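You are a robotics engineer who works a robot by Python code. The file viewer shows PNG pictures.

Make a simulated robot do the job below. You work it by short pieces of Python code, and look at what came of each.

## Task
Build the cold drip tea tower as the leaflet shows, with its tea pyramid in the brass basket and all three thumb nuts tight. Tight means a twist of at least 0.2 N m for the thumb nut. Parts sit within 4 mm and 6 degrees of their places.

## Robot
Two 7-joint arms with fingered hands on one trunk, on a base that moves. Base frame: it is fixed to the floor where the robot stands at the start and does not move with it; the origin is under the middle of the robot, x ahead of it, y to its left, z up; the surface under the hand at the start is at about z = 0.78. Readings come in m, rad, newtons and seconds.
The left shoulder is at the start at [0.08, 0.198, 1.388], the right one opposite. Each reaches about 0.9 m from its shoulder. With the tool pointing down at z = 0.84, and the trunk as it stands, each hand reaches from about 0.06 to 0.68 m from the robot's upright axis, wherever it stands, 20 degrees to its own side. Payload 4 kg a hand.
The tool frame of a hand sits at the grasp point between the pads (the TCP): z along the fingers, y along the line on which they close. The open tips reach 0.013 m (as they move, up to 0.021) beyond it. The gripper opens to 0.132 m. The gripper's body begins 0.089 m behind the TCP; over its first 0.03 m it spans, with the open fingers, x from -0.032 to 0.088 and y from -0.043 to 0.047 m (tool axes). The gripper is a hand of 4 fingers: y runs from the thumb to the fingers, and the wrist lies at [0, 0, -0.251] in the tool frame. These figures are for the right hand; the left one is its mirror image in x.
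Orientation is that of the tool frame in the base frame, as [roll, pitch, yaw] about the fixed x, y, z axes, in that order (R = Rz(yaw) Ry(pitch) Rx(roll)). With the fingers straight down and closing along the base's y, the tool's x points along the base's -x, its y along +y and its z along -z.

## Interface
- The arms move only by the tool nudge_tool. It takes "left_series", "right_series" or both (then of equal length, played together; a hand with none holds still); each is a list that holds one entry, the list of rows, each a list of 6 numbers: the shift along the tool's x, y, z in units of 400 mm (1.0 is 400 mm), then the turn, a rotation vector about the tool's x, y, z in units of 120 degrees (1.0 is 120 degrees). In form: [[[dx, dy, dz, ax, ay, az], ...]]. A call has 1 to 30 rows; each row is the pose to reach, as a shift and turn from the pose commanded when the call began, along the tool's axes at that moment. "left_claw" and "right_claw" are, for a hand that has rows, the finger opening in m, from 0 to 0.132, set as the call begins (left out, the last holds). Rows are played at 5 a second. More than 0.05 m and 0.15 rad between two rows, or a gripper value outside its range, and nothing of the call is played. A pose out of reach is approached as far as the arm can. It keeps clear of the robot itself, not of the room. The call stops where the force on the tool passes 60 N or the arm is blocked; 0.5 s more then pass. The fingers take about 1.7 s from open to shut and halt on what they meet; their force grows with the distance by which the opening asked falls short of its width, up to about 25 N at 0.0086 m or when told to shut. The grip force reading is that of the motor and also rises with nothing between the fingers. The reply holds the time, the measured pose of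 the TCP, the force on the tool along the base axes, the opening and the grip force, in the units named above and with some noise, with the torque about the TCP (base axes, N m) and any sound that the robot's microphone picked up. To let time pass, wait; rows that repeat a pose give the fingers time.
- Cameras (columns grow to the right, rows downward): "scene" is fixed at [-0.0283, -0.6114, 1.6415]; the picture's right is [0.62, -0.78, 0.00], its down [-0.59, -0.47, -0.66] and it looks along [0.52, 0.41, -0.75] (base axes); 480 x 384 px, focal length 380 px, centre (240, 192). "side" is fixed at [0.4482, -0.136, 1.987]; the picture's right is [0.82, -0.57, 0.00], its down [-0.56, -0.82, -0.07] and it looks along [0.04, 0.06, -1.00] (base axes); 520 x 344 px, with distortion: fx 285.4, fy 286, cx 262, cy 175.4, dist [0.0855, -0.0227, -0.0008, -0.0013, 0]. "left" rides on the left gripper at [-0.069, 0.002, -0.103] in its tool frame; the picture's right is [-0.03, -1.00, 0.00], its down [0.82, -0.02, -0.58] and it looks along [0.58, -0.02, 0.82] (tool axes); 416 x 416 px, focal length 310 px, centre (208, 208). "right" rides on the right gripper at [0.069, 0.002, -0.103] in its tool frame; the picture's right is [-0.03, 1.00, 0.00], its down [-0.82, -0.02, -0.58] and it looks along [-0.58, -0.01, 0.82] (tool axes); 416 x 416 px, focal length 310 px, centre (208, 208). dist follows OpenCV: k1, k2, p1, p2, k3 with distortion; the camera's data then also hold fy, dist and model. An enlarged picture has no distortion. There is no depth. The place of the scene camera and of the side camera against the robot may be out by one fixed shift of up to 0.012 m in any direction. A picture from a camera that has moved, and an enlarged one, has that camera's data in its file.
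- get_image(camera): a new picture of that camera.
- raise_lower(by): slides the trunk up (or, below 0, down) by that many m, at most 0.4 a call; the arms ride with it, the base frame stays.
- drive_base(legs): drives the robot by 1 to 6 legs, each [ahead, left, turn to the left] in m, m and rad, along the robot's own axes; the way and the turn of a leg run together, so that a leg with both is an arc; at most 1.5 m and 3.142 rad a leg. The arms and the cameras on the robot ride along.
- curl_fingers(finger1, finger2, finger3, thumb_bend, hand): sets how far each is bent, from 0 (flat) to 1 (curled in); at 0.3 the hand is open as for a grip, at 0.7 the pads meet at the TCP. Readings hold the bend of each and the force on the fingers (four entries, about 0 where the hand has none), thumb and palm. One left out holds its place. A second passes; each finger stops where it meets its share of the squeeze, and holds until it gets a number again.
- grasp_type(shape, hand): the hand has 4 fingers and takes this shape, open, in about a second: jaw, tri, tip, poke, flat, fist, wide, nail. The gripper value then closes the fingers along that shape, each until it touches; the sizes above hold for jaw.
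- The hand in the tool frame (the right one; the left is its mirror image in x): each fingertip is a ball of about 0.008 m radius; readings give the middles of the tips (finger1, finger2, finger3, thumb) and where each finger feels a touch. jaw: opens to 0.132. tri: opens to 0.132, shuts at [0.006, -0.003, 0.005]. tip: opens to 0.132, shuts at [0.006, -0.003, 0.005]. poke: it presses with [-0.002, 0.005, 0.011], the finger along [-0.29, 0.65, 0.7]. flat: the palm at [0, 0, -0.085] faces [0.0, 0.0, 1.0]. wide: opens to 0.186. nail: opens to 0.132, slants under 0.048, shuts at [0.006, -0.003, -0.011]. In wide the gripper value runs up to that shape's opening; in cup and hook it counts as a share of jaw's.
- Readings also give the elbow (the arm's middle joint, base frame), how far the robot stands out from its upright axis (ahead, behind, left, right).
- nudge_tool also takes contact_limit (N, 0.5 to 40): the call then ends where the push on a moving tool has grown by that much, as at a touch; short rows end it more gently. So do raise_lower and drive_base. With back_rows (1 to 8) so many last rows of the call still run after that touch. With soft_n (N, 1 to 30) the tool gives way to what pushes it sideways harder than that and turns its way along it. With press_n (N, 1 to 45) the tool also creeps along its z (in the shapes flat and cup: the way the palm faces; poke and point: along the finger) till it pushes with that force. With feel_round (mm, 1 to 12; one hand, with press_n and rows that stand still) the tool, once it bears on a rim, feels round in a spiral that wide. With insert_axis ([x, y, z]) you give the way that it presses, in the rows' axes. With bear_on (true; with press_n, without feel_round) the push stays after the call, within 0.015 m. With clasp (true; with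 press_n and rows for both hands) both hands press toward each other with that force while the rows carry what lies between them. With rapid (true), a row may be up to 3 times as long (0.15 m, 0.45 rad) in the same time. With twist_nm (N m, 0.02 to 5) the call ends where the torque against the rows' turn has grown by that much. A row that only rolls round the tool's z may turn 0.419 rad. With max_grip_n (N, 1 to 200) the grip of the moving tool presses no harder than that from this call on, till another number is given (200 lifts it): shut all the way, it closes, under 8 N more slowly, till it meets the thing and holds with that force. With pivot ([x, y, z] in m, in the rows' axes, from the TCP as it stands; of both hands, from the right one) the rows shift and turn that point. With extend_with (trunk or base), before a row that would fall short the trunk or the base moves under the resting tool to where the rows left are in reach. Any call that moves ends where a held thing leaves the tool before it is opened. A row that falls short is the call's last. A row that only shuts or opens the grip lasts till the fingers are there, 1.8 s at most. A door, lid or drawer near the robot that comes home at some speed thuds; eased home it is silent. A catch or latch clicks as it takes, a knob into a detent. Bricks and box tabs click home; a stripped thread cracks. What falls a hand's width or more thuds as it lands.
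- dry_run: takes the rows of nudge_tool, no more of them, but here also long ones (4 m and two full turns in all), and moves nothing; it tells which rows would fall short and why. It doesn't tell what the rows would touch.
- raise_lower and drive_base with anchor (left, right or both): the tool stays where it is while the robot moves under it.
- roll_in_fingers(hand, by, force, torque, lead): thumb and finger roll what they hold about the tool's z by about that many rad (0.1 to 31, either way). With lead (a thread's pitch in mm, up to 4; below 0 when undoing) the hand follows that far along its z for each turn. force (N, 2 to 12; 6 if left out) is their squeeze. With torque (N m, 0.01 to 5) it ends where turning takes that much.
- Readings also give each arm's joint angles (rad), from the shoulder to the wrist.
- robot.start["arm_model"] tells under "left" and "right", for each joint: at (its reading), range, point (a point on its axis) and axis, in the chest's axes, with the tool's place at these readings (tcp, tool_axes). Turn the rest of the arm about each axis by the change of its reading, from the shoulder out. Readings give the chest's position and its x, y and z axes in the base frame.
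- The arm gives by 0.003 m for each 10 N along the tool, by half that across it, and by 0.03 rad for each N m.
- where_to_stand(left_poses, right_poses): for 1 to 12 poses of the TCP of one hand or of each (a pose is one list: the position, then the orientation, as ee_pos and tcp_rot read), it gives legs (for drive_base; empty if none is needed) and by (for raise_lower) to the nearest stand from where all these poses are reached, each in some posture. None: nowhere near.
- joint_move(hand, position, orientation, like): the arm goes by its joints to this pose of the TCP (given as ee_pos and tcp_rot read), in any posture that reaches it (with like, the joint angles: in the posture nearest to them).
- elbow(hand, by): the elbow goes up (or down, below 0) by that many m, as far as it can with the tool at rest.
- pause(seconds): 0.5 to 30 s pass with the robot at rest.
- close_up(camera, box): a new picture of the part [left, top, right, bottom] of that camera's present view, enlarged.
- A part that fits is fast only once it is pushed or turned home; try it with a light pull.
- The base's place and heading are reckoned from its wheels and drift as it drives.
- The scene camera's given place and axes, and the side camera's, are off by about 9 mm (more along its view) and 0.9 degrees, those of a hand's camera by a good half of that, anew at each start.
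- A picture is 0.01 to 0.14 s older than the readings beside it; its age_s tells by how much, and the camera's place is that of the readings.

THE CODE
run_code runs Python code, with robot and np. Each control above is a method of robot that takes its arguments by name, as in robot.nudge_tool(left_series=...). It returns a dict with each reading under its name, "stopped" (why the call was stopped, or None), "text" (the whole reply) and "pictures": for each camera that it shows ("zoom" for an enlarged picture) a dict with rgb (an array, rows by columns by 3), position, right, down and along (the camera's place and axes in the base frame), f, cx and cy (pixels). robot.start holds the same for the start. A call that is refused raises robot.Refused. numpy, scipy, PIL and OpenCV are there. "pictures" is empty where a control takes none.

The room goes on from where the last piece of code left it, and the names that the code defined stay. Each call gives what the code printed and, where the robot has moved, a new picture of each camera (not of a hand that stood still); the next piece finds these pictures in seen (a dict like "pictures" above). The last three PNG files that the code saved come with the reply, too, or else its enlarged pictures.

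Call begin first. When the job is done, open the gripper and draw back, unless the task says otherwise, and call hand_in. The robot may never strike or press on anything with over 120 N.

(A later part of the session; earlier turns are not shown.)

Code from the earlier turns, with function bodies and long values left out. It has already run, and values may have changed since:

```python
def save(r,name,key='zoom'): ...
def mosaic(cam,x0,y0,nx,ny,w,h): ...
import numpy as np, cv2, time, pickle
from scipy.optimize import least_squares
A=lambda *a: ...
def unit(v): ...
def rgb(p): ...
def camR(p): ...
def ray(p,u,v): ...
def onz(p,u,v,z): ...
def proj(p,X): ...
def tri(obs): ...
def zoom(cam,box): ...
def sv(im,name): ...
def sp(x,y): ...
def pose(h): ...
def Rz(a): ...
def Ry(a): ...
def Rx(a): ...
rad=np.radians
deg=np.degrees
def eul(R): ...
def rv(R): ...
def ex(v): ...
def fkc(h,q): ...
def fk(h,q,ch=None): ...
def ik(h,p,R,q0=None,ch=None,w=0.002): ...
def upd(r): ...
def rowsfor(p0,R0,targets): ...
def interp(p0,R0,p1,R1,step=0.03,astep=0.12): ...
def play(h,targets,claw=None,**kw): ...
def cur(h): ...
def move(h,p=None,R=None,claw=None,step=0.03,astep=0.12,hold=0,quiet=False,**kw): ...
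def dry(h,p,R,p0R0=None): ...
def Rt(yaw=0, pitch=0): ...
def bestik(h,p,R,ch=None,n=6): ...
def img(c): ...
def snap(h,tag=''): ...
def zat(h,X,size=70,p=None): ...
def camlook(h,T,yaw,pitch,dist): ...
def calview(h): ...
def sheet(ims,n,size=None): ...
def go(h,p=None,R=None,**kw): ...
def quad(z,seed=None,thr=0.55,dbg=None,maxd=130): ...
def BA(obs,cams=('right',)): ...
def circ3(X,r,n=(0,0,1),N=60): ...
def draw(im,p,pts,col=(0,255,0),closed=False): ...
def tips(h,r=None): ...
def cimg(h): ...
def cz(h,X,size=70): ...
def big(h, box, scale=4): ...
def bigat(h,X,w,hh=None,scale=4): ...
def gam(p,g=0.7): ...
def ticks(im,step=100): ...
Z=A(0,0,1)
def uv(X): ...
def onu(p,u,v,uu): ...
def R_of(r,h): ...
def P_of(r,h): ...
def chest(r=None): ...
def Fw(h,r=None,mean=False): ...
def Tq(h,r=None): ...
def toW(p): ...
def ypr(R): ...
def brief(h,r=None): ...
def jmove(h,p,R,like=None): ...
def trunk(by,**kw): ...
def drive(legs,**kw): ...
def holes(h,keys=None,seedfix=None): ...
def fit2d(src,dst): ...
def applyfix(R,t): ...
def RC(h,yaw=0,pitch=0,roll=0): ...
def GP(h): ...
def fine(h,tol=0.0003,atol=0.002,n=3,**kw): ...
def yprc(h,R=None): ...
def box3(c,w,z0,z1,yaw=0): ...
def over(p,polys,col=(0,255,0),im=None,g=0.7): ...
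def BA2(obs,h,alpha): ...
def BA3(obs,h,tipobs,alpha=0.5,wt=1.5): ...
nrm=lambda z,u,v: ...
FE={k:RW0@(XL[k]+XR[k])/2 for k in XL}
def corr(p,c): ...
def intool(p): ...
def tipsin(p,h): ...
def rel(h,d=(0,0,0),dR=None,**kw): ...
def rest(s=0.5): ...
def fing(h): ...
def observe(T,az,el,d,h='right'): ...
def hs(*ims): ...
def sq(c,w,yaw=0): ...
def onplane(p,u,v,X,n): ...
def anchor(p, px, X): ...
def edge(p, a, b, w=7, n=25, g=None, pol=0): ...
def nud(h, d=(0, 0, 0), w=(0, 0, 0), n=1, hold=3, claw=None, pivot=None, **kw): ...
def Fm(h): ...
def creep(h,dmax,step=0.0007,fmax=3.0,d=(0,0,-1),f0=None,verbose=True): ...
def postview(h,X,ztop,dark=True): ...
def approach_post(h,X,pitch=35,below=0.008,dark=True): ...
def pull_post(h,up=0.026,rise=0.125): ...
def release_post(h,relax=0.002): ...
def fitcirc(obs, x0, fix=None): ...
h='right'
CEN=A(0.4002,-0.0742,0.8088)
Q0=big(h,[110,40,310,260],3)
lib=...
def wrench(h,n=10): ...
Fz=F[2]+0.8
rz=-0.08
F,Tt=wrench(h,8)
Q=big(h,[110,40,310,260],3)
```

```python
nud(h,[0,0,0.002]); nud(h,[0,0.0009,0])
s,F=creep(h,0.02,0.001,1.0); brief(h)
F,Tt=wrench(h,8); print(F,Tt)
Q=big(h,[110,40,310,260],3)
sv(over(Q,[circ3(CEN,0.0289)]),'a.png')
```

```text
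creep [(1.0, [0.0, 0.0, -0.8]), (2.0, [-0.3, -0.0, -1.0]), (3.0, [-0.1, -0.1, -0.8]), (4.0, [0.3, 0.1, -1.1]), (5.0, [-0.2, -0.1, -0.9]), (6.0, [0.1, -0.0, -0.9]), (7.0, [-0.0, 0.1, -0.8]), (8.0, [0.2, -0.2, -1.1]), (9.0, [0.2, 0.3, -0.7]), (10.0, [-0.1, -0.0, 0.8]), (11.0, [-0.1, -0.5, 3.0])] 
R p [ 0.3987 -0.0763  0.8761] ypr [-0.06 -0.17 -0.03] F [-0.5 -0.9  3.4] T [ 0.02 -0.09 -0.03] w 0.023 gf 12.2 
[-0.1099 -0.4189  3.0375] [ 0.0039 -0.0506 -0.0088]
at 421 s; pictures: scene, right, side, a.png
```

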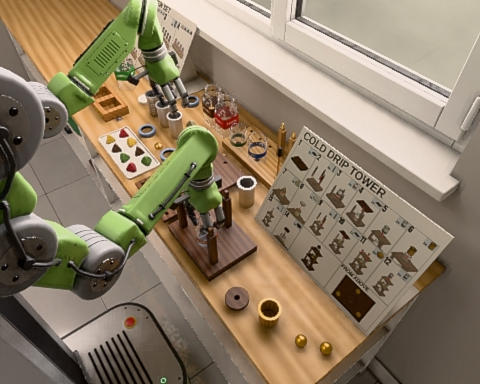

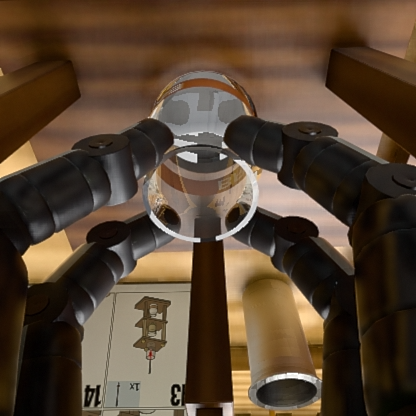

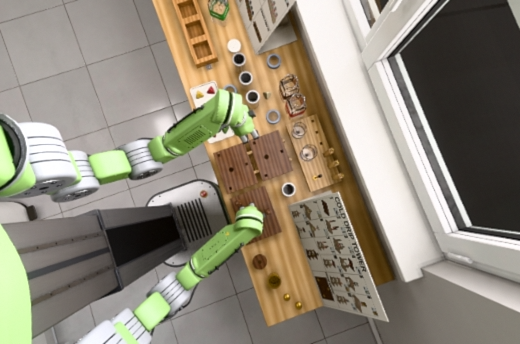

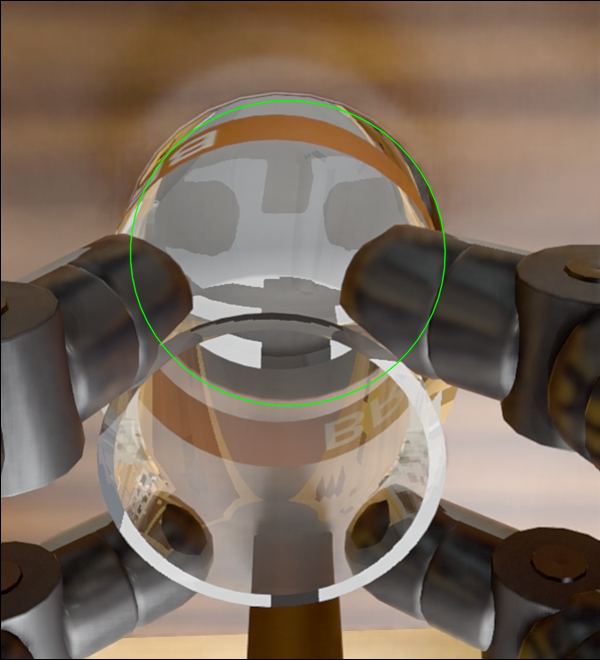

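```python
nud(h,[0,0,0.001]); move(h,claw=0.036,hold=4); fing(h)
r=rel(h,[0,0,0.02],step=0.005,contact_limit=3)
r=rel(h,[0,0,0.10],step=0.012,contact_limit=3); rest()
Q=big(h,[20,0,400,300],3)
pol=[circ3(CEN,0.0289),circ3(A(CEN[0],CEN[1],0.8674+0.012),0.0208)]
for k in ['bB','bFL','bFR']: pol+=box3(FE[k],0.01,0.9228,0.9488,0.45)
sv(ticks(over(Q,pol,g=0.6)),'a.png'); Qtop1=Q
```

```text
R p [ 0.4002 -0.0765  0.8769] ypr [-0.06 -0.23 -0.15] F [-0.2  0.3 -0.1] T [-0.02 -0.    0.  ] w 0.0383 gf 0.0 
  ff [0.0, 0.0, 0.0, 0.0, 0.1, 0.0] tips [[0.0183, 0.0261, 0.0064], [-0.0184, 0.0258, 0.0048], [-0.0175, -0.0257, 0.0054], [0.0178, -0.0259, 0.0057]] {'right_touch': [[0.0147, 0.0131, 0.0035], [-0.0143, 0.0145, 0.0051], [-0.0154, -0.0145, 0.004], [0.0135, -0.0133, 0.0038]]}
R p [ 0.3989 -0.0756  0.8965] ypr [-0.06 -0.23 -0.03] F [-0.3  0.4 -0.2] T [-0.   -0.02 -0.04] w 0.0383 gf 0.0 
R p [ 0.398  -0.0762  0.9971] ypr [-0.06 -0.23 -0.15] F [-0.2 -0.1 -0.1] T [-0.02  0.03 -0.01] w 0.0383 gf 0.2
at 430 s; pictures: scene, right, side, a.png
```

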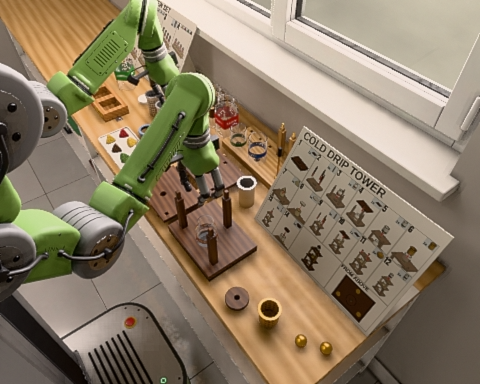

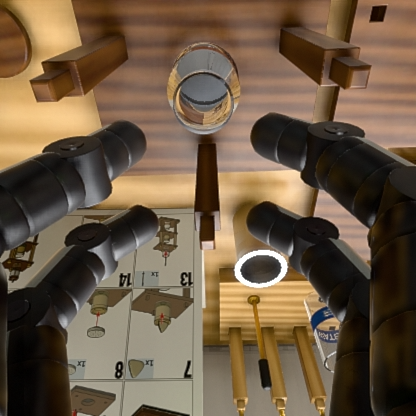

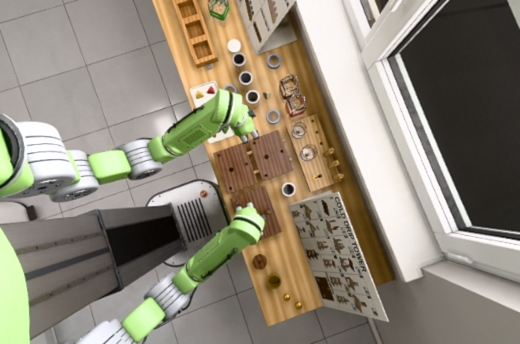

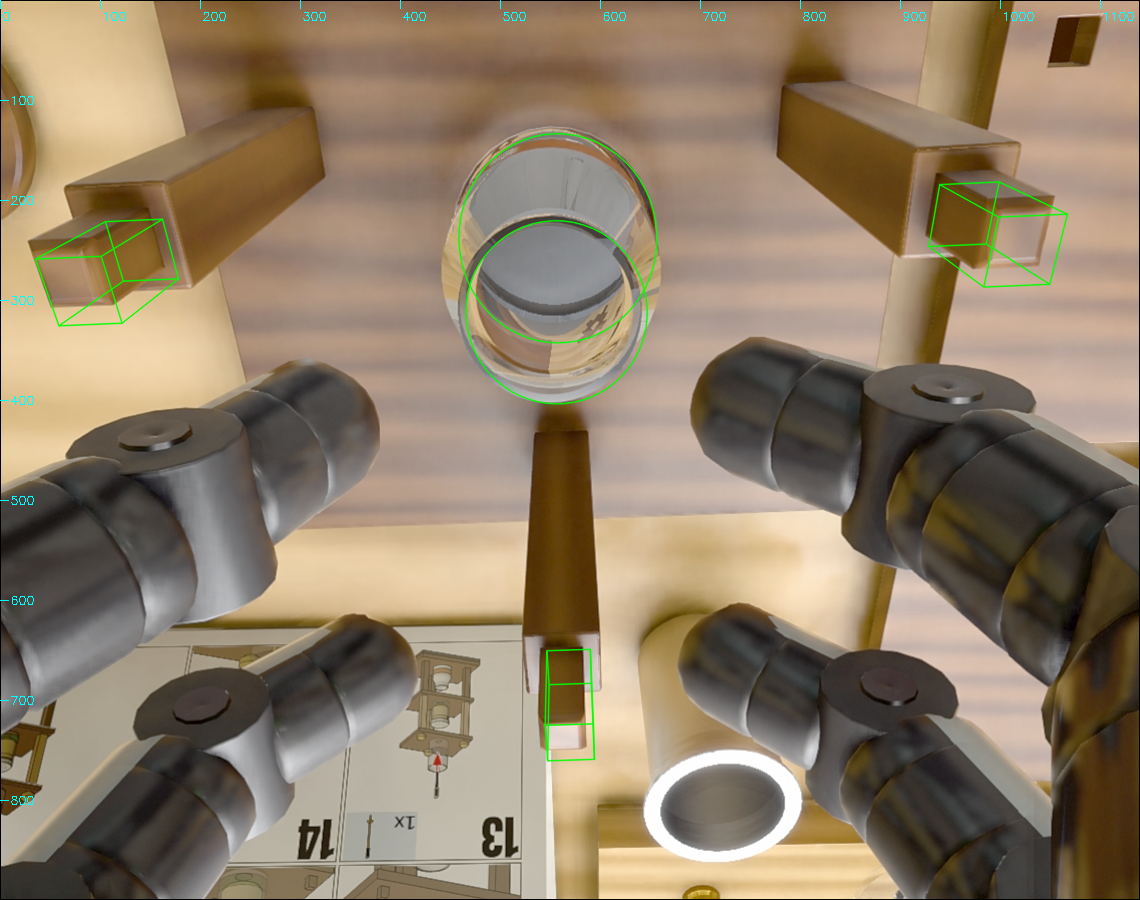

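```python
go('right',[0.43,-0.30,1.0],RC('right',40,0),claw=0.132,max_grip_n=200)
h='left'
go(h,[0.48,0.20,0.96],RC(h,-45,0),claw=0.132,quiet=True)
go(h,[0.48,0.20,0.94],RC(h,-90,0)); rest()
N1=big(h,[0,10,416,330],3.5); sv(ticks(gam(N1,0.8)),'a.png')
```

```text
R p [ 0.427  -0.3026  0.9996] ypr [40.17  0.4   0.21] F [-1.   0.4  0.1] T [0.02 0.01 0.  ] w 0.1311 gf 0.1 
L p [0.4798 0.2001 0.9416] ypr [89.68 -0.11  0.15] F [-0.1 -0.5  0.5] T [-0.02  0.    0.01] w 0.1316 gf 0.0
at 437 s; pictures: scene, right, left, side, a.png
```

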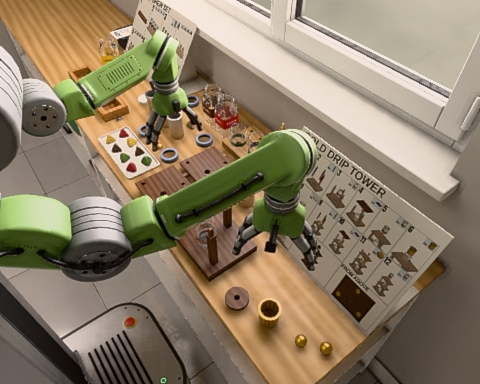

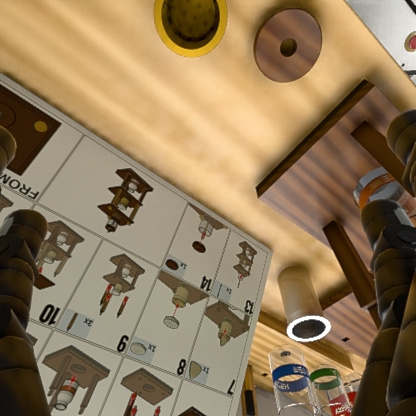

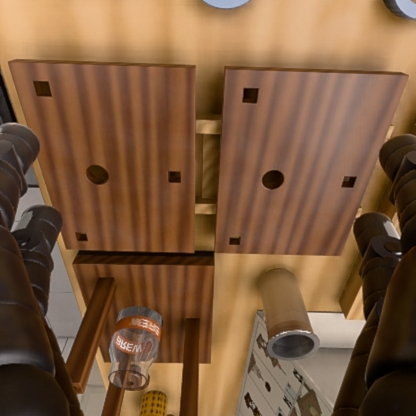

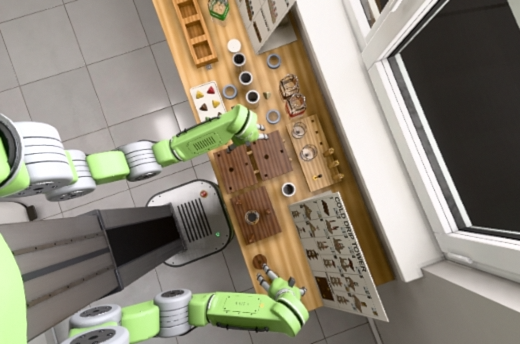

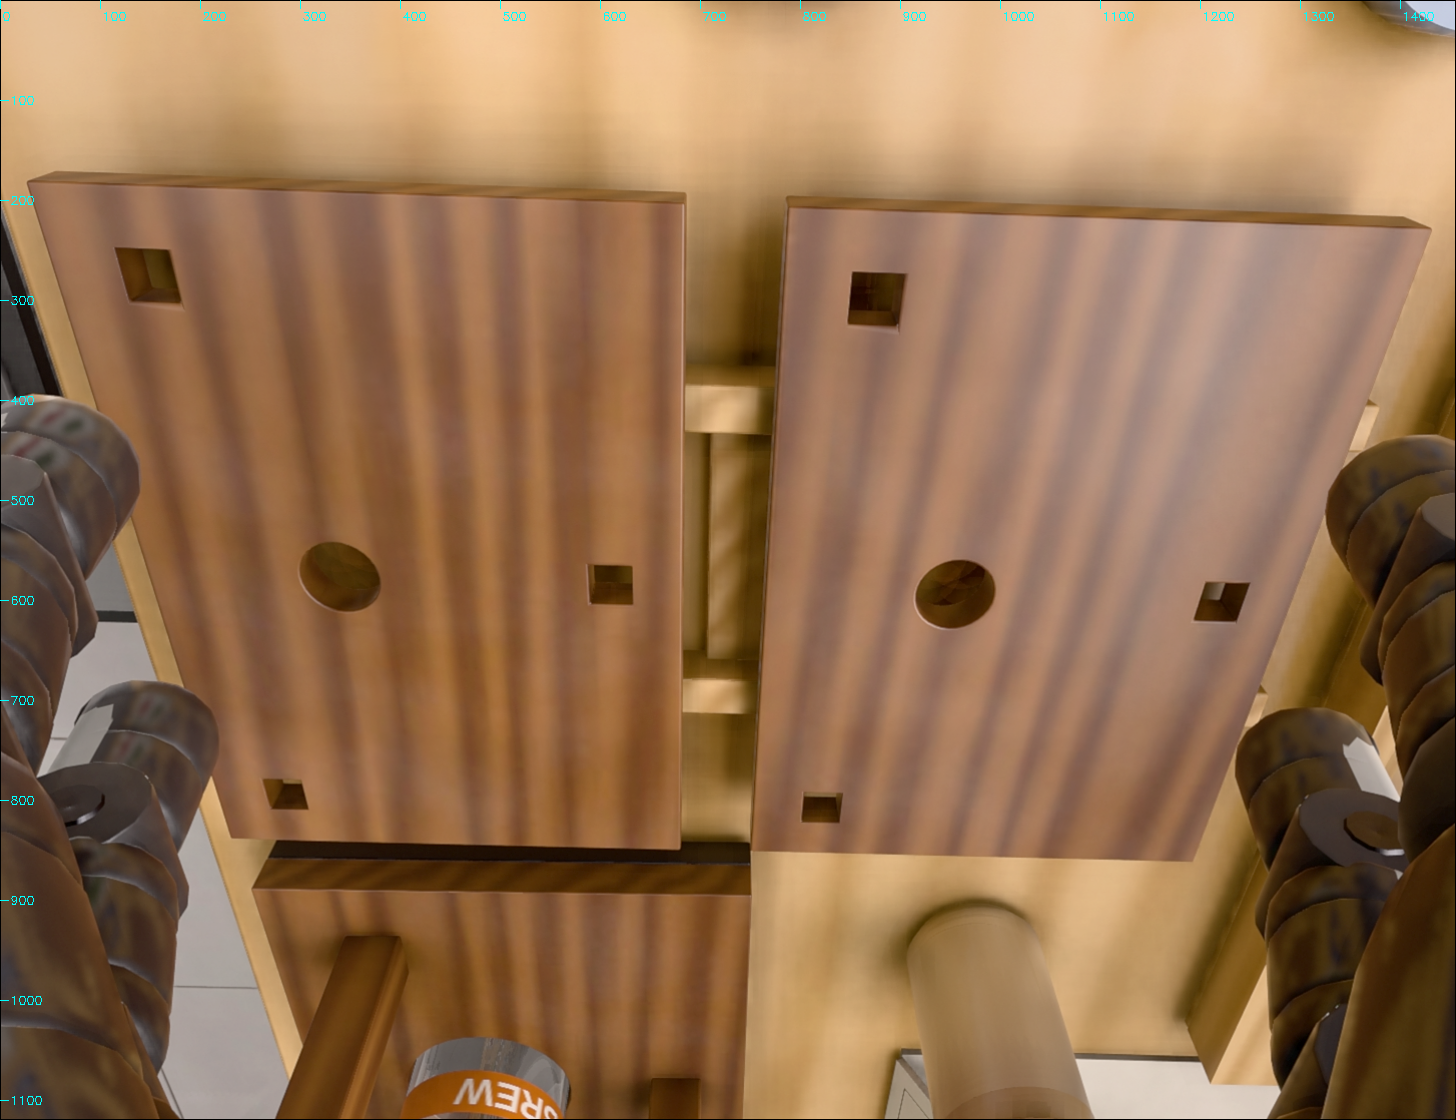

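```python
zt=0.8088
for n,px in dict(s1FLc=(27,181),s1BLc=(686,204),s1BRc=(681,850),s1FRc=(231,838),s2FLc=(786,208),s2BLc=(1432,229),s2BRc=(1192,861),s2FRc=(751,851),h1FL=(149,277),h1B=(610,584),h1FR=(285,795),h2FL=(876,300),h2B=(1222,602),h2FR=(822,808)).items(): print(n,onz(N1,*px,zt))
print(fitcirc([(N1,[(299,572),(381,582),(333,542),(347,612)])],[0.38,0.13,zt,0.009],{2:zt}))
print(fitcirc([(N1,[(915,597),(996,591),(960,559),(951,630)])],[0.54,0.13,zt,0.009],{2:zt}))
a=onz(N1,27,181,zt); print('thick1',onplane(N1,56,172,a,(1,0,0)))
a=onz(N1,1432,229,zt); print('thick2',onplane(N1,1404,217,a,(1,0,0)))
for px in [(730,386),(730,432),(720,679),(720,712),(711,540)]: print('rail',onz(N1,*px,0.798))
```

```text
s1FLc [0.3359 0.2234 0.8088]
s1BLc [0.4696 0.2227 0.8088]
s1BRc [0.4687 0.0427 0.8088]
s1FRc [0.3345 0.0435 0.8088]
s2FLc [0.4901 0.2225 0.8088]
s2BLc [0.6236 0.222  0.8088]
s2BRc [0.6228 0.0429 0.8088]
s2FRc [0.4897 0.043  0.8088]
h1FL [0.3554 0.2052 0.8088]
h1B [0.4508 0.1334 0.8088]
h1FR [0.3542 0.0609 0.8088]
h2FL [0.5104 0.2046 0.8088]
h2B [0.6059 0.1326 0.8088]
h2FR [0.5097 0.0606 0.8088]
(array([0.3831, 0.1332, 0.8088, 0.0101]), np.float64(0.06))
(array([0.5381, 0.1326, 0.8088, 0.0102]), np.float64(0.08))
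thick1 [0.3359 0.2232 0.7975]
thick2 [0.6236 0.222  0.7974]
rail [0.4797 0.1812 0.798 ]
rail [0.48   0.1699 0.798 ]
rail [0.4791 0.0978 0.798 ]
rail [0.4794 0.0864 0.798 ]
rail [0.4759 0.1409 0.798 ]
at 437 s; pictures: none, as the robot has not moved
```

```python
S1=A(0.4022,0.1331,0.8088)
upd(robot.grasp_type(shape='wide',hand=h))
move(h,claw=0.139,hold=4,quiet=True)
Rs=RC(h,-90.35,0)
go(h,A(S1[0],S1[1]+0.004,0.90),Rs); go(h,A(S1[0],S1[1]+0.004,0.832),Rs,step=0.015); rest(); fing(h)
N2=big(h,[0,0,416,300],3)
def rect(c,a,b,yaw=0): return box3(c,[a,b],c[2],c[2],yaw)[0]
tp=tipsin(N2,h); print(tp)
pol=[rect(S1,0.134,0.18,-0.35),rect(S1+A(0.1545,-0.0005,0),0.134,0.18,-0.35)]+[circ3(A(T_[0],T_[1],0.8088),0.008) for T_ in tp]
sv(ticks(over(N2,pol,g=0.8)),'a.png')
```

```text
L p [0.4001 0.1377 0.9017] ypr [89.91  0.17 -0.03] F [-0.3  0.5 -0.4] T [-0.04  0.01  0.  ] w 0.137 gf 0.1 
L p [0.4018 0.1358 0.8348] ypr [89.79  0.06  0.15] F [-0.3 -0.5  0.9] T [-0.02 -0.03 -0.02] w 0.137 gf 0.0 
  ff [0.0, 0.0, 0.0, 0.0, 0.0, 0.0] tips [[-0.018, 0.0764, 0.0029], [0.018, 0.0772, 0.0032], [0.0188, -0.0783, 0.0034], [-0.0182, -0.0765, 0.0045]] {'left_touch': [[-0.0178, 0.0091, 0.0053], None, None, [-0.0187, -0.0086, 0.0045]]}
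[[0.3253 0.1543 0.8317]
 [0.3244 0.1183 0.8314]
 [0.4799 0.117  0.8311]
 [0.4782 0.154  0.83  ]]
at 443 s; pictures: scene, left, side, a.png
```

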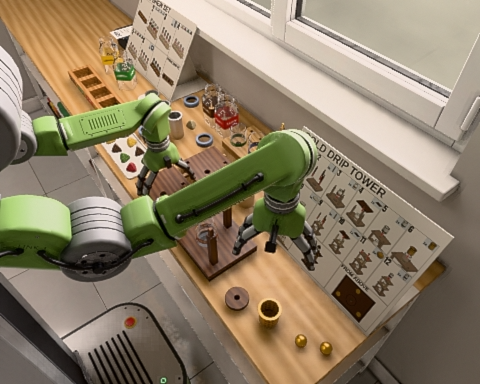

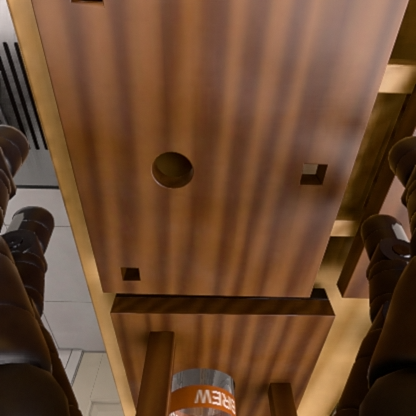

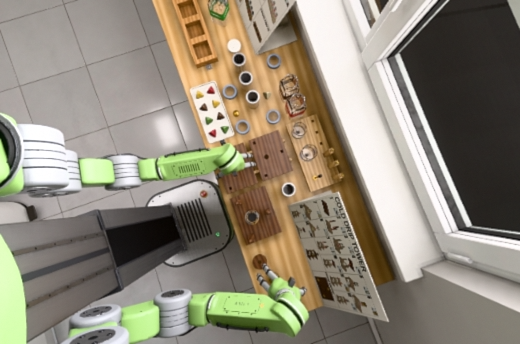

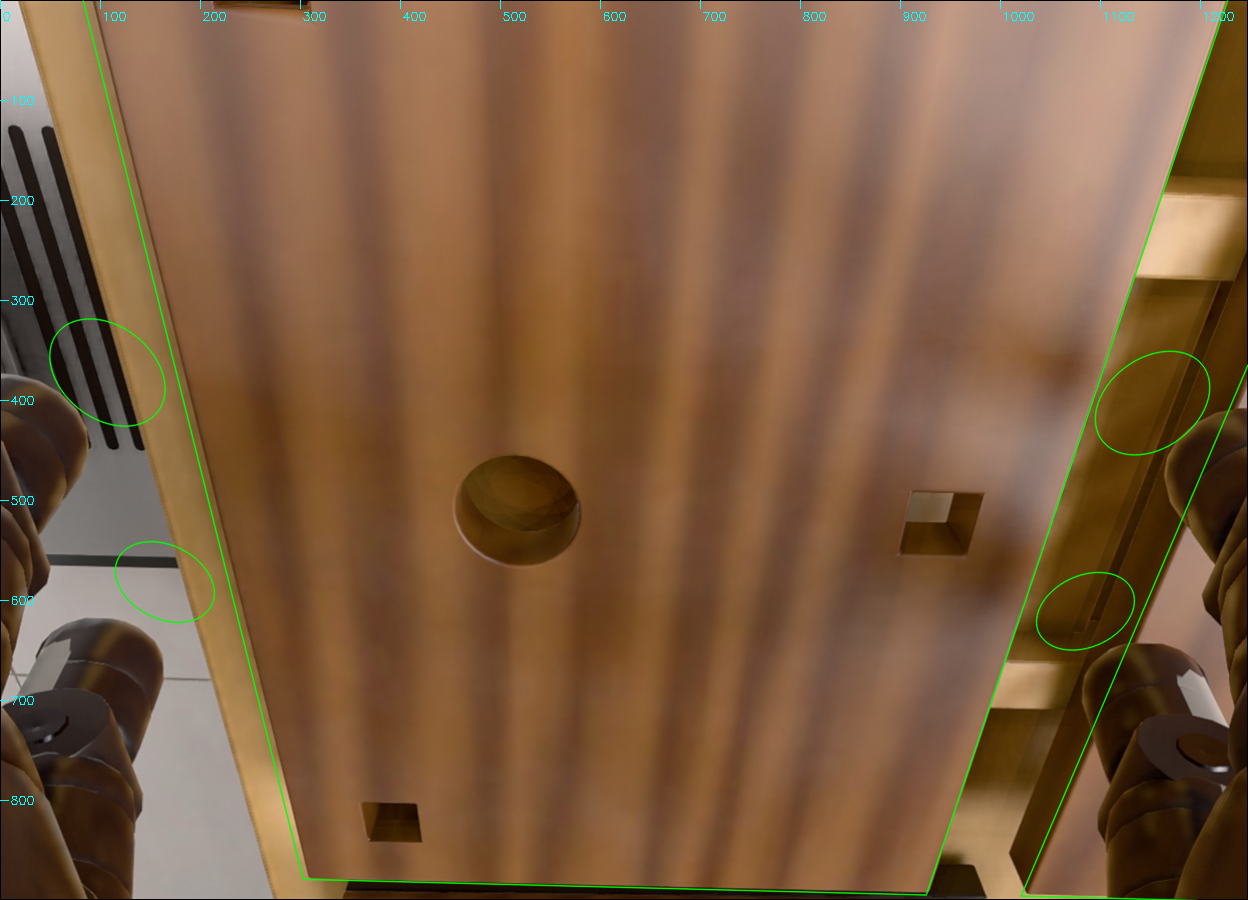

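```python
nud(h,[0.0008,0,0])
r=rel(h,[0,0,-0.0265],step=0.004,contact_limit=3); rest(); print(tips(h))
if not r['stopped']:
    r=move(h,claw=0.12,hold=5); fing(h)
    r=rel(h,[0,0,0.012],step=0.003); print(wrench(h,4)); fing(h)
N3=big(h,[0,0,416,360],3); sv(ticks(gam(N3,0.7)),'a.png')
```

```text
L p [0.4022 0.1379 0.807 ] ypr [89.79 -0.06  0.03] F [-0.6 -0.5 -0.6] T [ 0.03 -0.    0.02] w 0.137 gf 0.0 
[[0.3262 0.1565 0.8036]
 [0.3252 0.1205 0.8034]
 [0.4807 0.1191 0.8031]
 [0.4791 0.1561 0.8019]]
L p [0.4026 0.138  0.8071] ypr [89.91  0.17 -0.15] F [1.9 0.9 2.6] T [ 0.09 -0.07  0.04] w 0.1283 gf 24.9 
  ff [22.6, 23.2, 23.4, 0.1, 24.0, 0.1] tips [[-0.0187, 0.0731, 0.0052], [0.0181, 0.0738, 0.004], [0.0177, -0.0712, 0.0066], [-0.0182, -0.0708, 0.0056]] {'left_touch': [[-0.0182, 0.068, 0.0004], [0.0179, 0.0683, -0.0011], [0.0177, -0.0658, 0.0006], [-0.0177, -0.0663, -0.0002]]}
L p [0.4039 0.1373 0.8187] ypr [89.96 -0.    0.03] F [-0.   0.2 -2.1] T [ 0.04 -0.02  0.02] w 0.1283 gf 25.0 
(array([ 0.055, -0.084, -1.89 ]), array([-0.0073,  0.0085,  0.0025]))
  ff [23.7, 23.8, 23.5, 0.0, 23.9, 0.0] tips [[-0.0187, 0.0731, 0.0052], [0.0181, 0.0738, 0.004], [0.0177, -0.0712, 0.0066], [-0.0182, -0.0708, 0.0056]] {'left_touch': [[-0.0176, 0.0679, -0.0001], [0.0176, 0.0682, 0.0002], [0.0175, -0.0661, 0.0006], [-0.0174, -0.0665, 0.0003]]}
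at 452 s; pictures: scene, left, side, a.png
```

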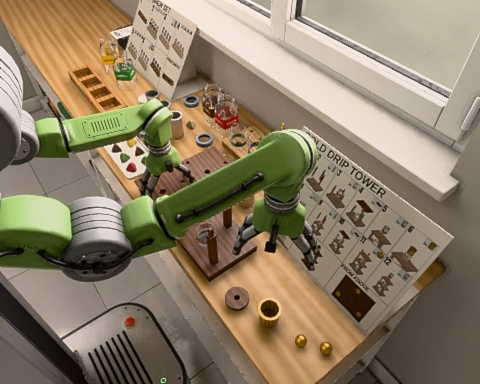

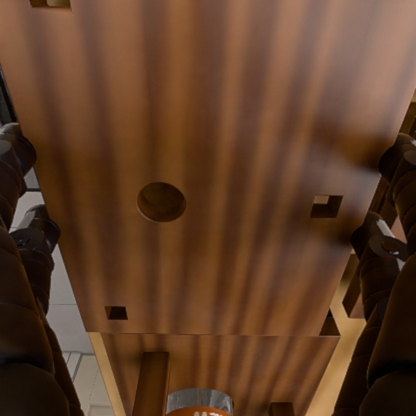

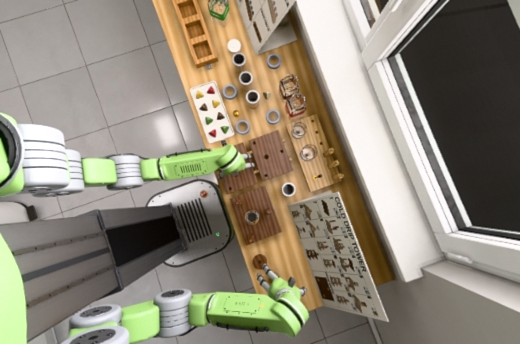

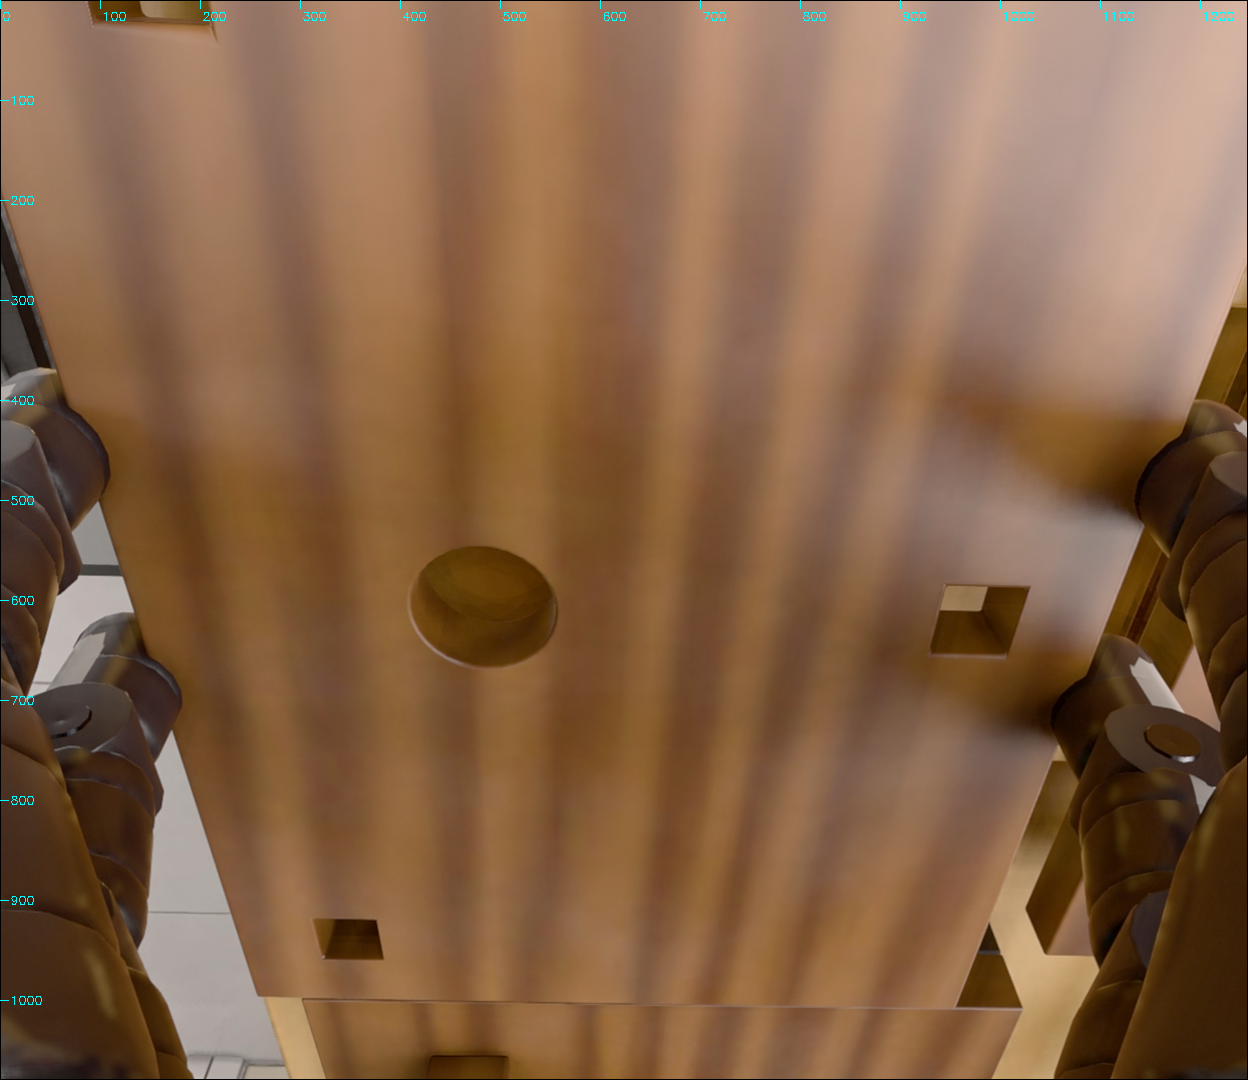

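```python
SH={'FL':A(-0.048,0.072,0),'FR':A(-0.048,-0.072,0),'B':A(0.048,0,0),'C':A(-0.0197,0,0)}
def pnp(pic,pts,R0,t0,wrot=0.0):
    def f(x):
        R=ex(x[3:])@R0; return np.r_[np.concatenate([proj(pic,t0+x[:3]+R@A(X))-A(px) for X,px in pts]),x[3:]*wrot]
    s=least_squares(f,np.zeros(6),x_scale=0.001); return ex(s.x[3:])@R0,t0+s.x[:3],f(s.x)[:-3].round(1)
pts=[(SH['FR'],(349,939)),(SH['B'],(979,621)),(SH['C'],(483,608)),(SH['FL']+A(-0.0057,-0.0057,0),(94,24)),(SH['FL']+A(0.0057,-0.0057,0),(215,31)),((-0.0676,-0.09,0),(259,996)),((0.0664,-0.09,0),(956,1006))]
Rsh,tsh,e=pnp(N3,pts,np.eye(3),S1+0.012*Z); print(deg(eul(Rsh)),tsh,e)
GR=N3['Rt'].T@Rsh; Gt=N3['Rt'].T@(tsh-N3['pt']); print(Gt)
go('right',[0.40,-0.45,0.98],RC('right',10,0),quiet=True); go('right',[0.30,-0.58,0.95],RC('right',-30,0))
go(h,cur(h)[0]+A(0,0.01,0.16),step=0.015)
TA=bigat('scene',A(0.41,-0.074,0.945),90,80,8)
pol=[]
for k in ['bB','bFL','bFR']: pol+=[sq(A(FE[k][0],FE[k][1],0.9488),0.01,0.45)]
TAs=bigat('side',A(0.41,-0.074,0.945),80,80,8)
sv(hs(ticks(over(TA,pol)),ticks(over(TAs,pol))),'a.png')
```

```text
[-0.5152  0.5009 -0.198 ] [0.4038 0.1325 0.8186] [ 0.7 -0.7 -2.8  0.2  3.2  1.4  0.1  0.6 -0.9 -1.9  0.2  0.3  0.   0.9]
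[ 0.004  -0.0002  0.0001]
R p [ 0.3053 -0.5792  0.9507] ypr [-29.85  -0.29   0.38] F [-0.8  0.1  0.2] T [ 0.03 -0.04  0.03] w 0.1311 gf 0.0 
L p [0.4015 0.1468 0.9775] ypr [89.96  0.06  0.03] F [ 0.4  0.3 -1.8] T [-0.02 -0.    0.01] w 0.1284 gf 25.4
at 459 s; pictures: scene, right, left, side, a.png
```

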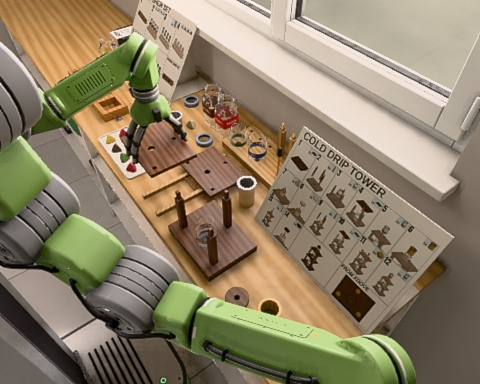

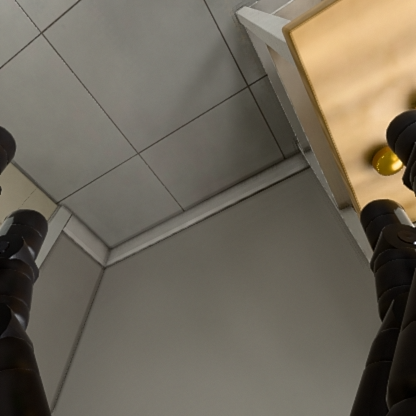

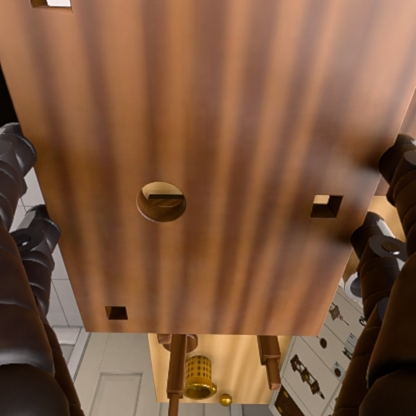

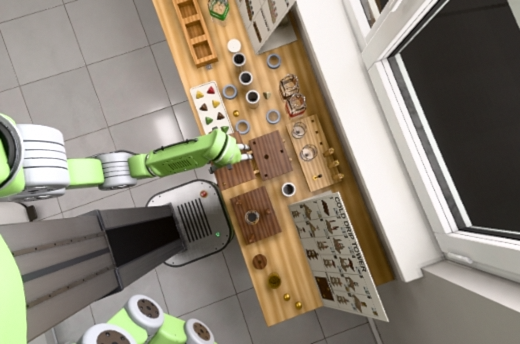

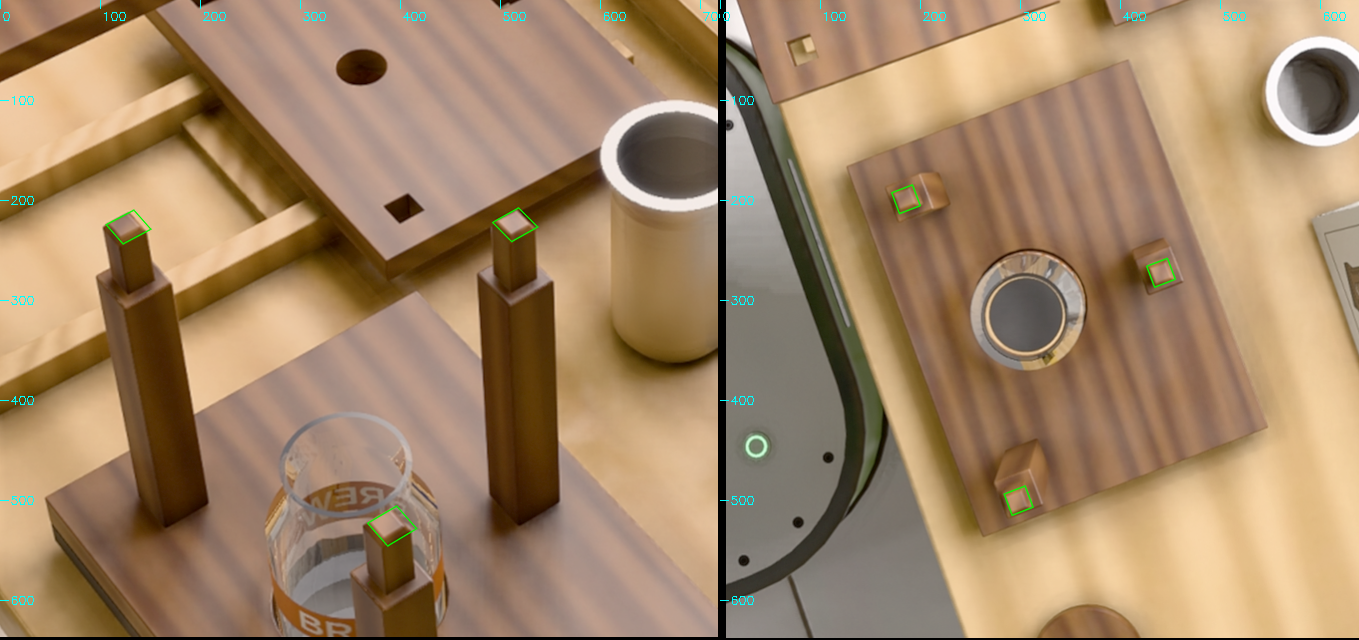

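```python
TC=A(0.4204,-0.0739,0)
Rsh0=N3['Rt'].T@Rz(rad(-0.2))
Rgoal=Rz(rad(0.45))@Rsh0.T
def shelfpose(z,d=(0,0,0)): return TC+z*Z+A(d)-Rgoal@Gt
go(h,shelfpose(0.985),Rgoal,step=0.02); go(h,shelfpose(0.965),Rgoal,step=0.006,contact_limit=3); rest()
TB=bigat('scene',A(0.41,-0.074,0.945),90,80,8); TBs=bigat('side',A(0.41,-0.074,0.945),80,80,8)
TOPS={k:onz(TA,*px,0.9488) for k,px in dict(FL=(125,224),B=(514,223),FR=(389,523)).items()}
TOPSs={k:onz(TAs,*px,0.9488) for k,px in dict(FL=(186,199),B=(440,272),FR=(298,500)).items()}
print(TOPS,TOPSs)
def showshelf(z):
    TB=bigat('scene',A(0.41,-0.074,z),90,80,8); TBs=bigat('side',A(0.41,-0.074,z),80,80,8)
    sv(hs(ticks(over(TB,[sq(A(X[0],X[1],z),0.0113,0.45) for X in TOPS.values()])),ticks(over(TBs,[sq(A(X[0],X[1],z),0.0113,0.45) for X in TOPSs.values()]))),'a.png'); return TB,TBs
TB,TBs=showshelf(0.965)
```

```text
L p [ 0.4192 -0.0697  0.9869] ypr [90.37  0.23  0.32] F [-0.4  0.8 -2.3] T [ 0.01 -0.01 -0.04] w 0.1284 gf 24.8 
L p [ 0.4202 -0.0704  0.9661] ypr [90.37  0.11  0.32] F [ 0.4  0.3 -1.8] T [ 0.01  0.03 -0.02] w 0.1284 gf 24.5 
{'FL': array([ 0.3718, -0.0008,  0.9488]), 'B': array([ 0.4684, -0.0727,  0.9488]), 'FR': array([ 0.3731, -0.1446,  0.9488])} {'FL': array([ 0.3721, -0.0024,  0.9488]), 'B': array([ 0.468 , -0.073 ,  0.9488]), 'FR': array([ 0.373 , -0.1457,  0.9488])}
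at 464 s; pictures: scene, left, side, a.png
```

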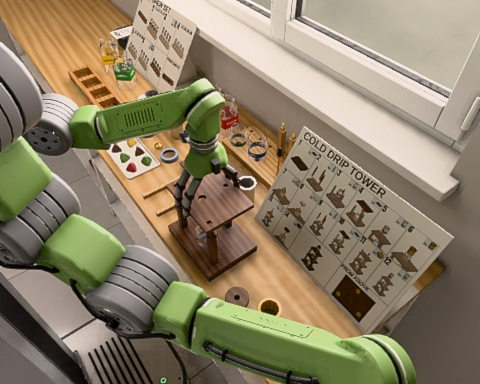

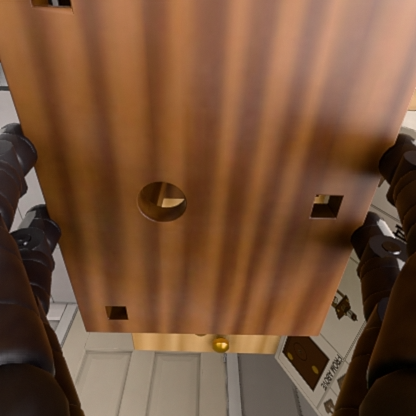

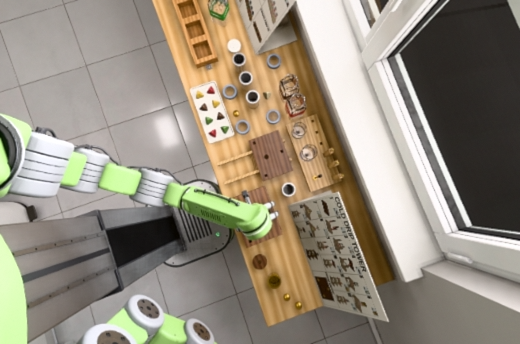

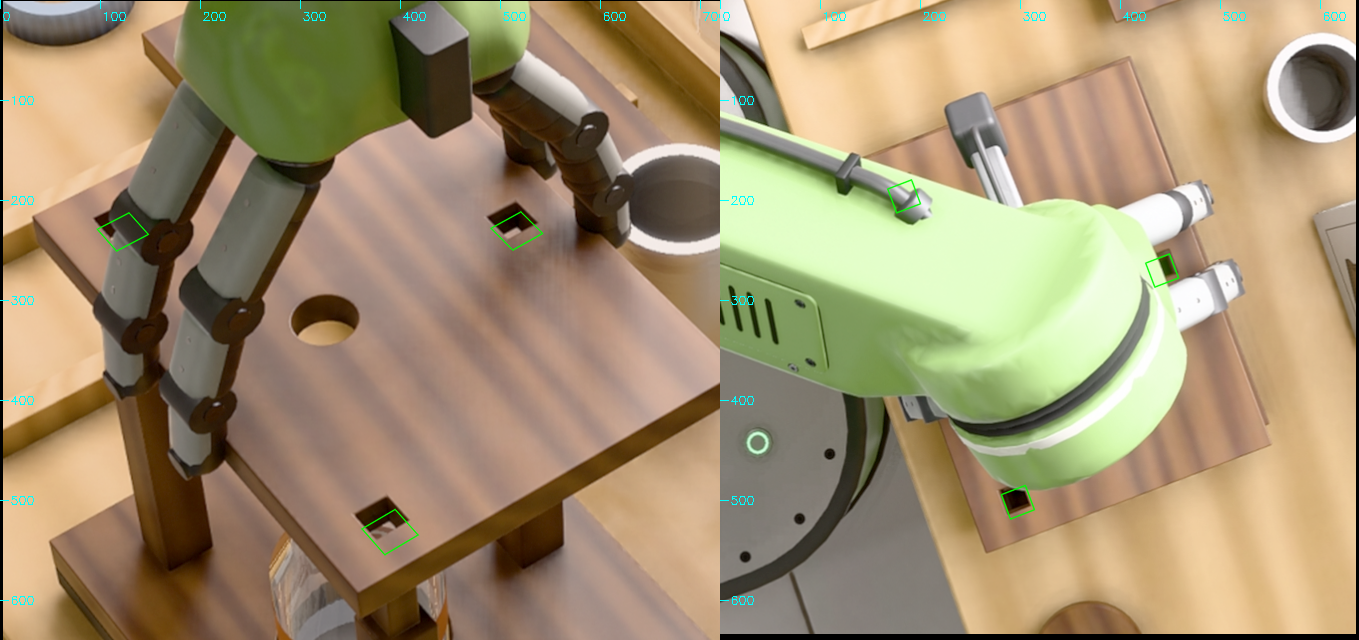

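```python
def crop(p,X,w=60,k=4,pol=[]):
    u,v=proj(p,X); x0,y0=int(u-w),int(v-w); n=dict(p); n['rgb']=cv2.resize(rgb(p)[y0:y0+2*w,x0:x0+2*w],None,fx=k,fy=k,interpolation=cv2.INTER_CUBIC); n['f']=p['f']*k; n['cx']=(p['cx']-x0)*k; n['cy']=(p['cy']-y0)*k; return n
for k,a,b in [('FR',(383,516),(296,498)),('B',(512,219),(445,266))]:
    X=tri([(TB,*a),(TBs,*b)]); X0=tri([(TA,*proj(TA,TOPS[k])),(TAs,*proj(TAs,TOPSs[k]))]); print(k,X,X0, onz(TB,*a,0.966)-TOPS[k], onz(TBs,*b,0.966)-TOPSs[k])
cs=[crop(p,A(*TOPSs[k][:2],z),40,4) for k in ['FR','B'] for p,z in [(TAs,0.9488),(TBs,0.965)]]
sv(hs(*[ticks(over(c,[sq(A(X[0],X[1],z),0.0113,0.45) for X in TOPSs.values()])) for c,z in zip(cs,[0.9488,0.965]*2)]),'a.png')
```

```text
FR (array([ 0.373 , -0.1427,  0.9704]), [0.0005, 0.0005]) (array([ 0.3729, -0.1454,  0.9498]), [0.0003, 0.0003]) [0.0012 0.0052 0.0172] [-0.0001  0.0021  0.0172]
B (array([ 0.4691, -0.0709,  0.9685]), [0.0009, 0.0009]) (array([ 0.468 , -0.073 ,  0.9493]), [0.0001, 0.0001]) [0.0012 0.0041 0.0172] [0.0019 0.0015 0.0172]
at 464 s; pictures: a.png
```

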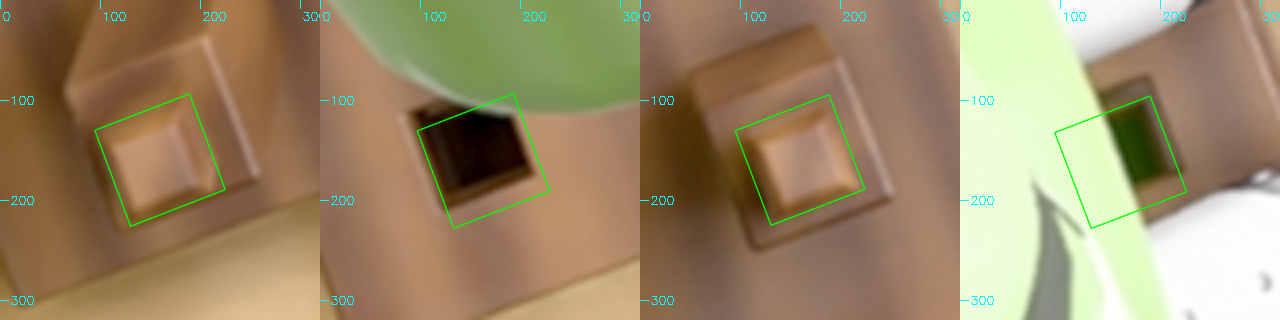

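```python
nud(h,[-0.0002,-0.0024,-0.003],w=[rad(0.4),rad(-0.4),0],n=2)
f0=A(0,0,-1.9)
s,F=creep(h,0.012,0.001,2.0,f0=f0); brief(h)
TB,TBs=showshelf(pose(h)[0][2]+0.002)
```

```text
creep [(1.0, [-0.1, 0.1, 0.2]), (2.0, [0.2, 0.0, -0.0]), (3.0, [-0.2, 0.3, -0.2]), (4.0, [0.1, -0.0, -0.2]), (5.0, [0.0, 0.0, 0.4]), (6.0, [0.1, 0.0, 0.4]), (7.0, [0.1, 0.4, 0.1]), (8.0, [-0.1, -0.2, 0.1]), (9.0, [-0.1, -0.1, 0.3]), (10.0, [0.2, -0.1, 0.4]), (11.0, [0.0, -0.0, 0.2]), (12.0, [-0.2, -0.0, 0.2])] 
L p [ 0.4192 -0.0717  0.9507] ypr [90.37  0.52 -0.09] F [-0.4  0.7 -1.8] T [0.04 0.   0.  ] w 0.1284 gf 25.1
at 476 s; pictures: scene, left, side, a.png
```

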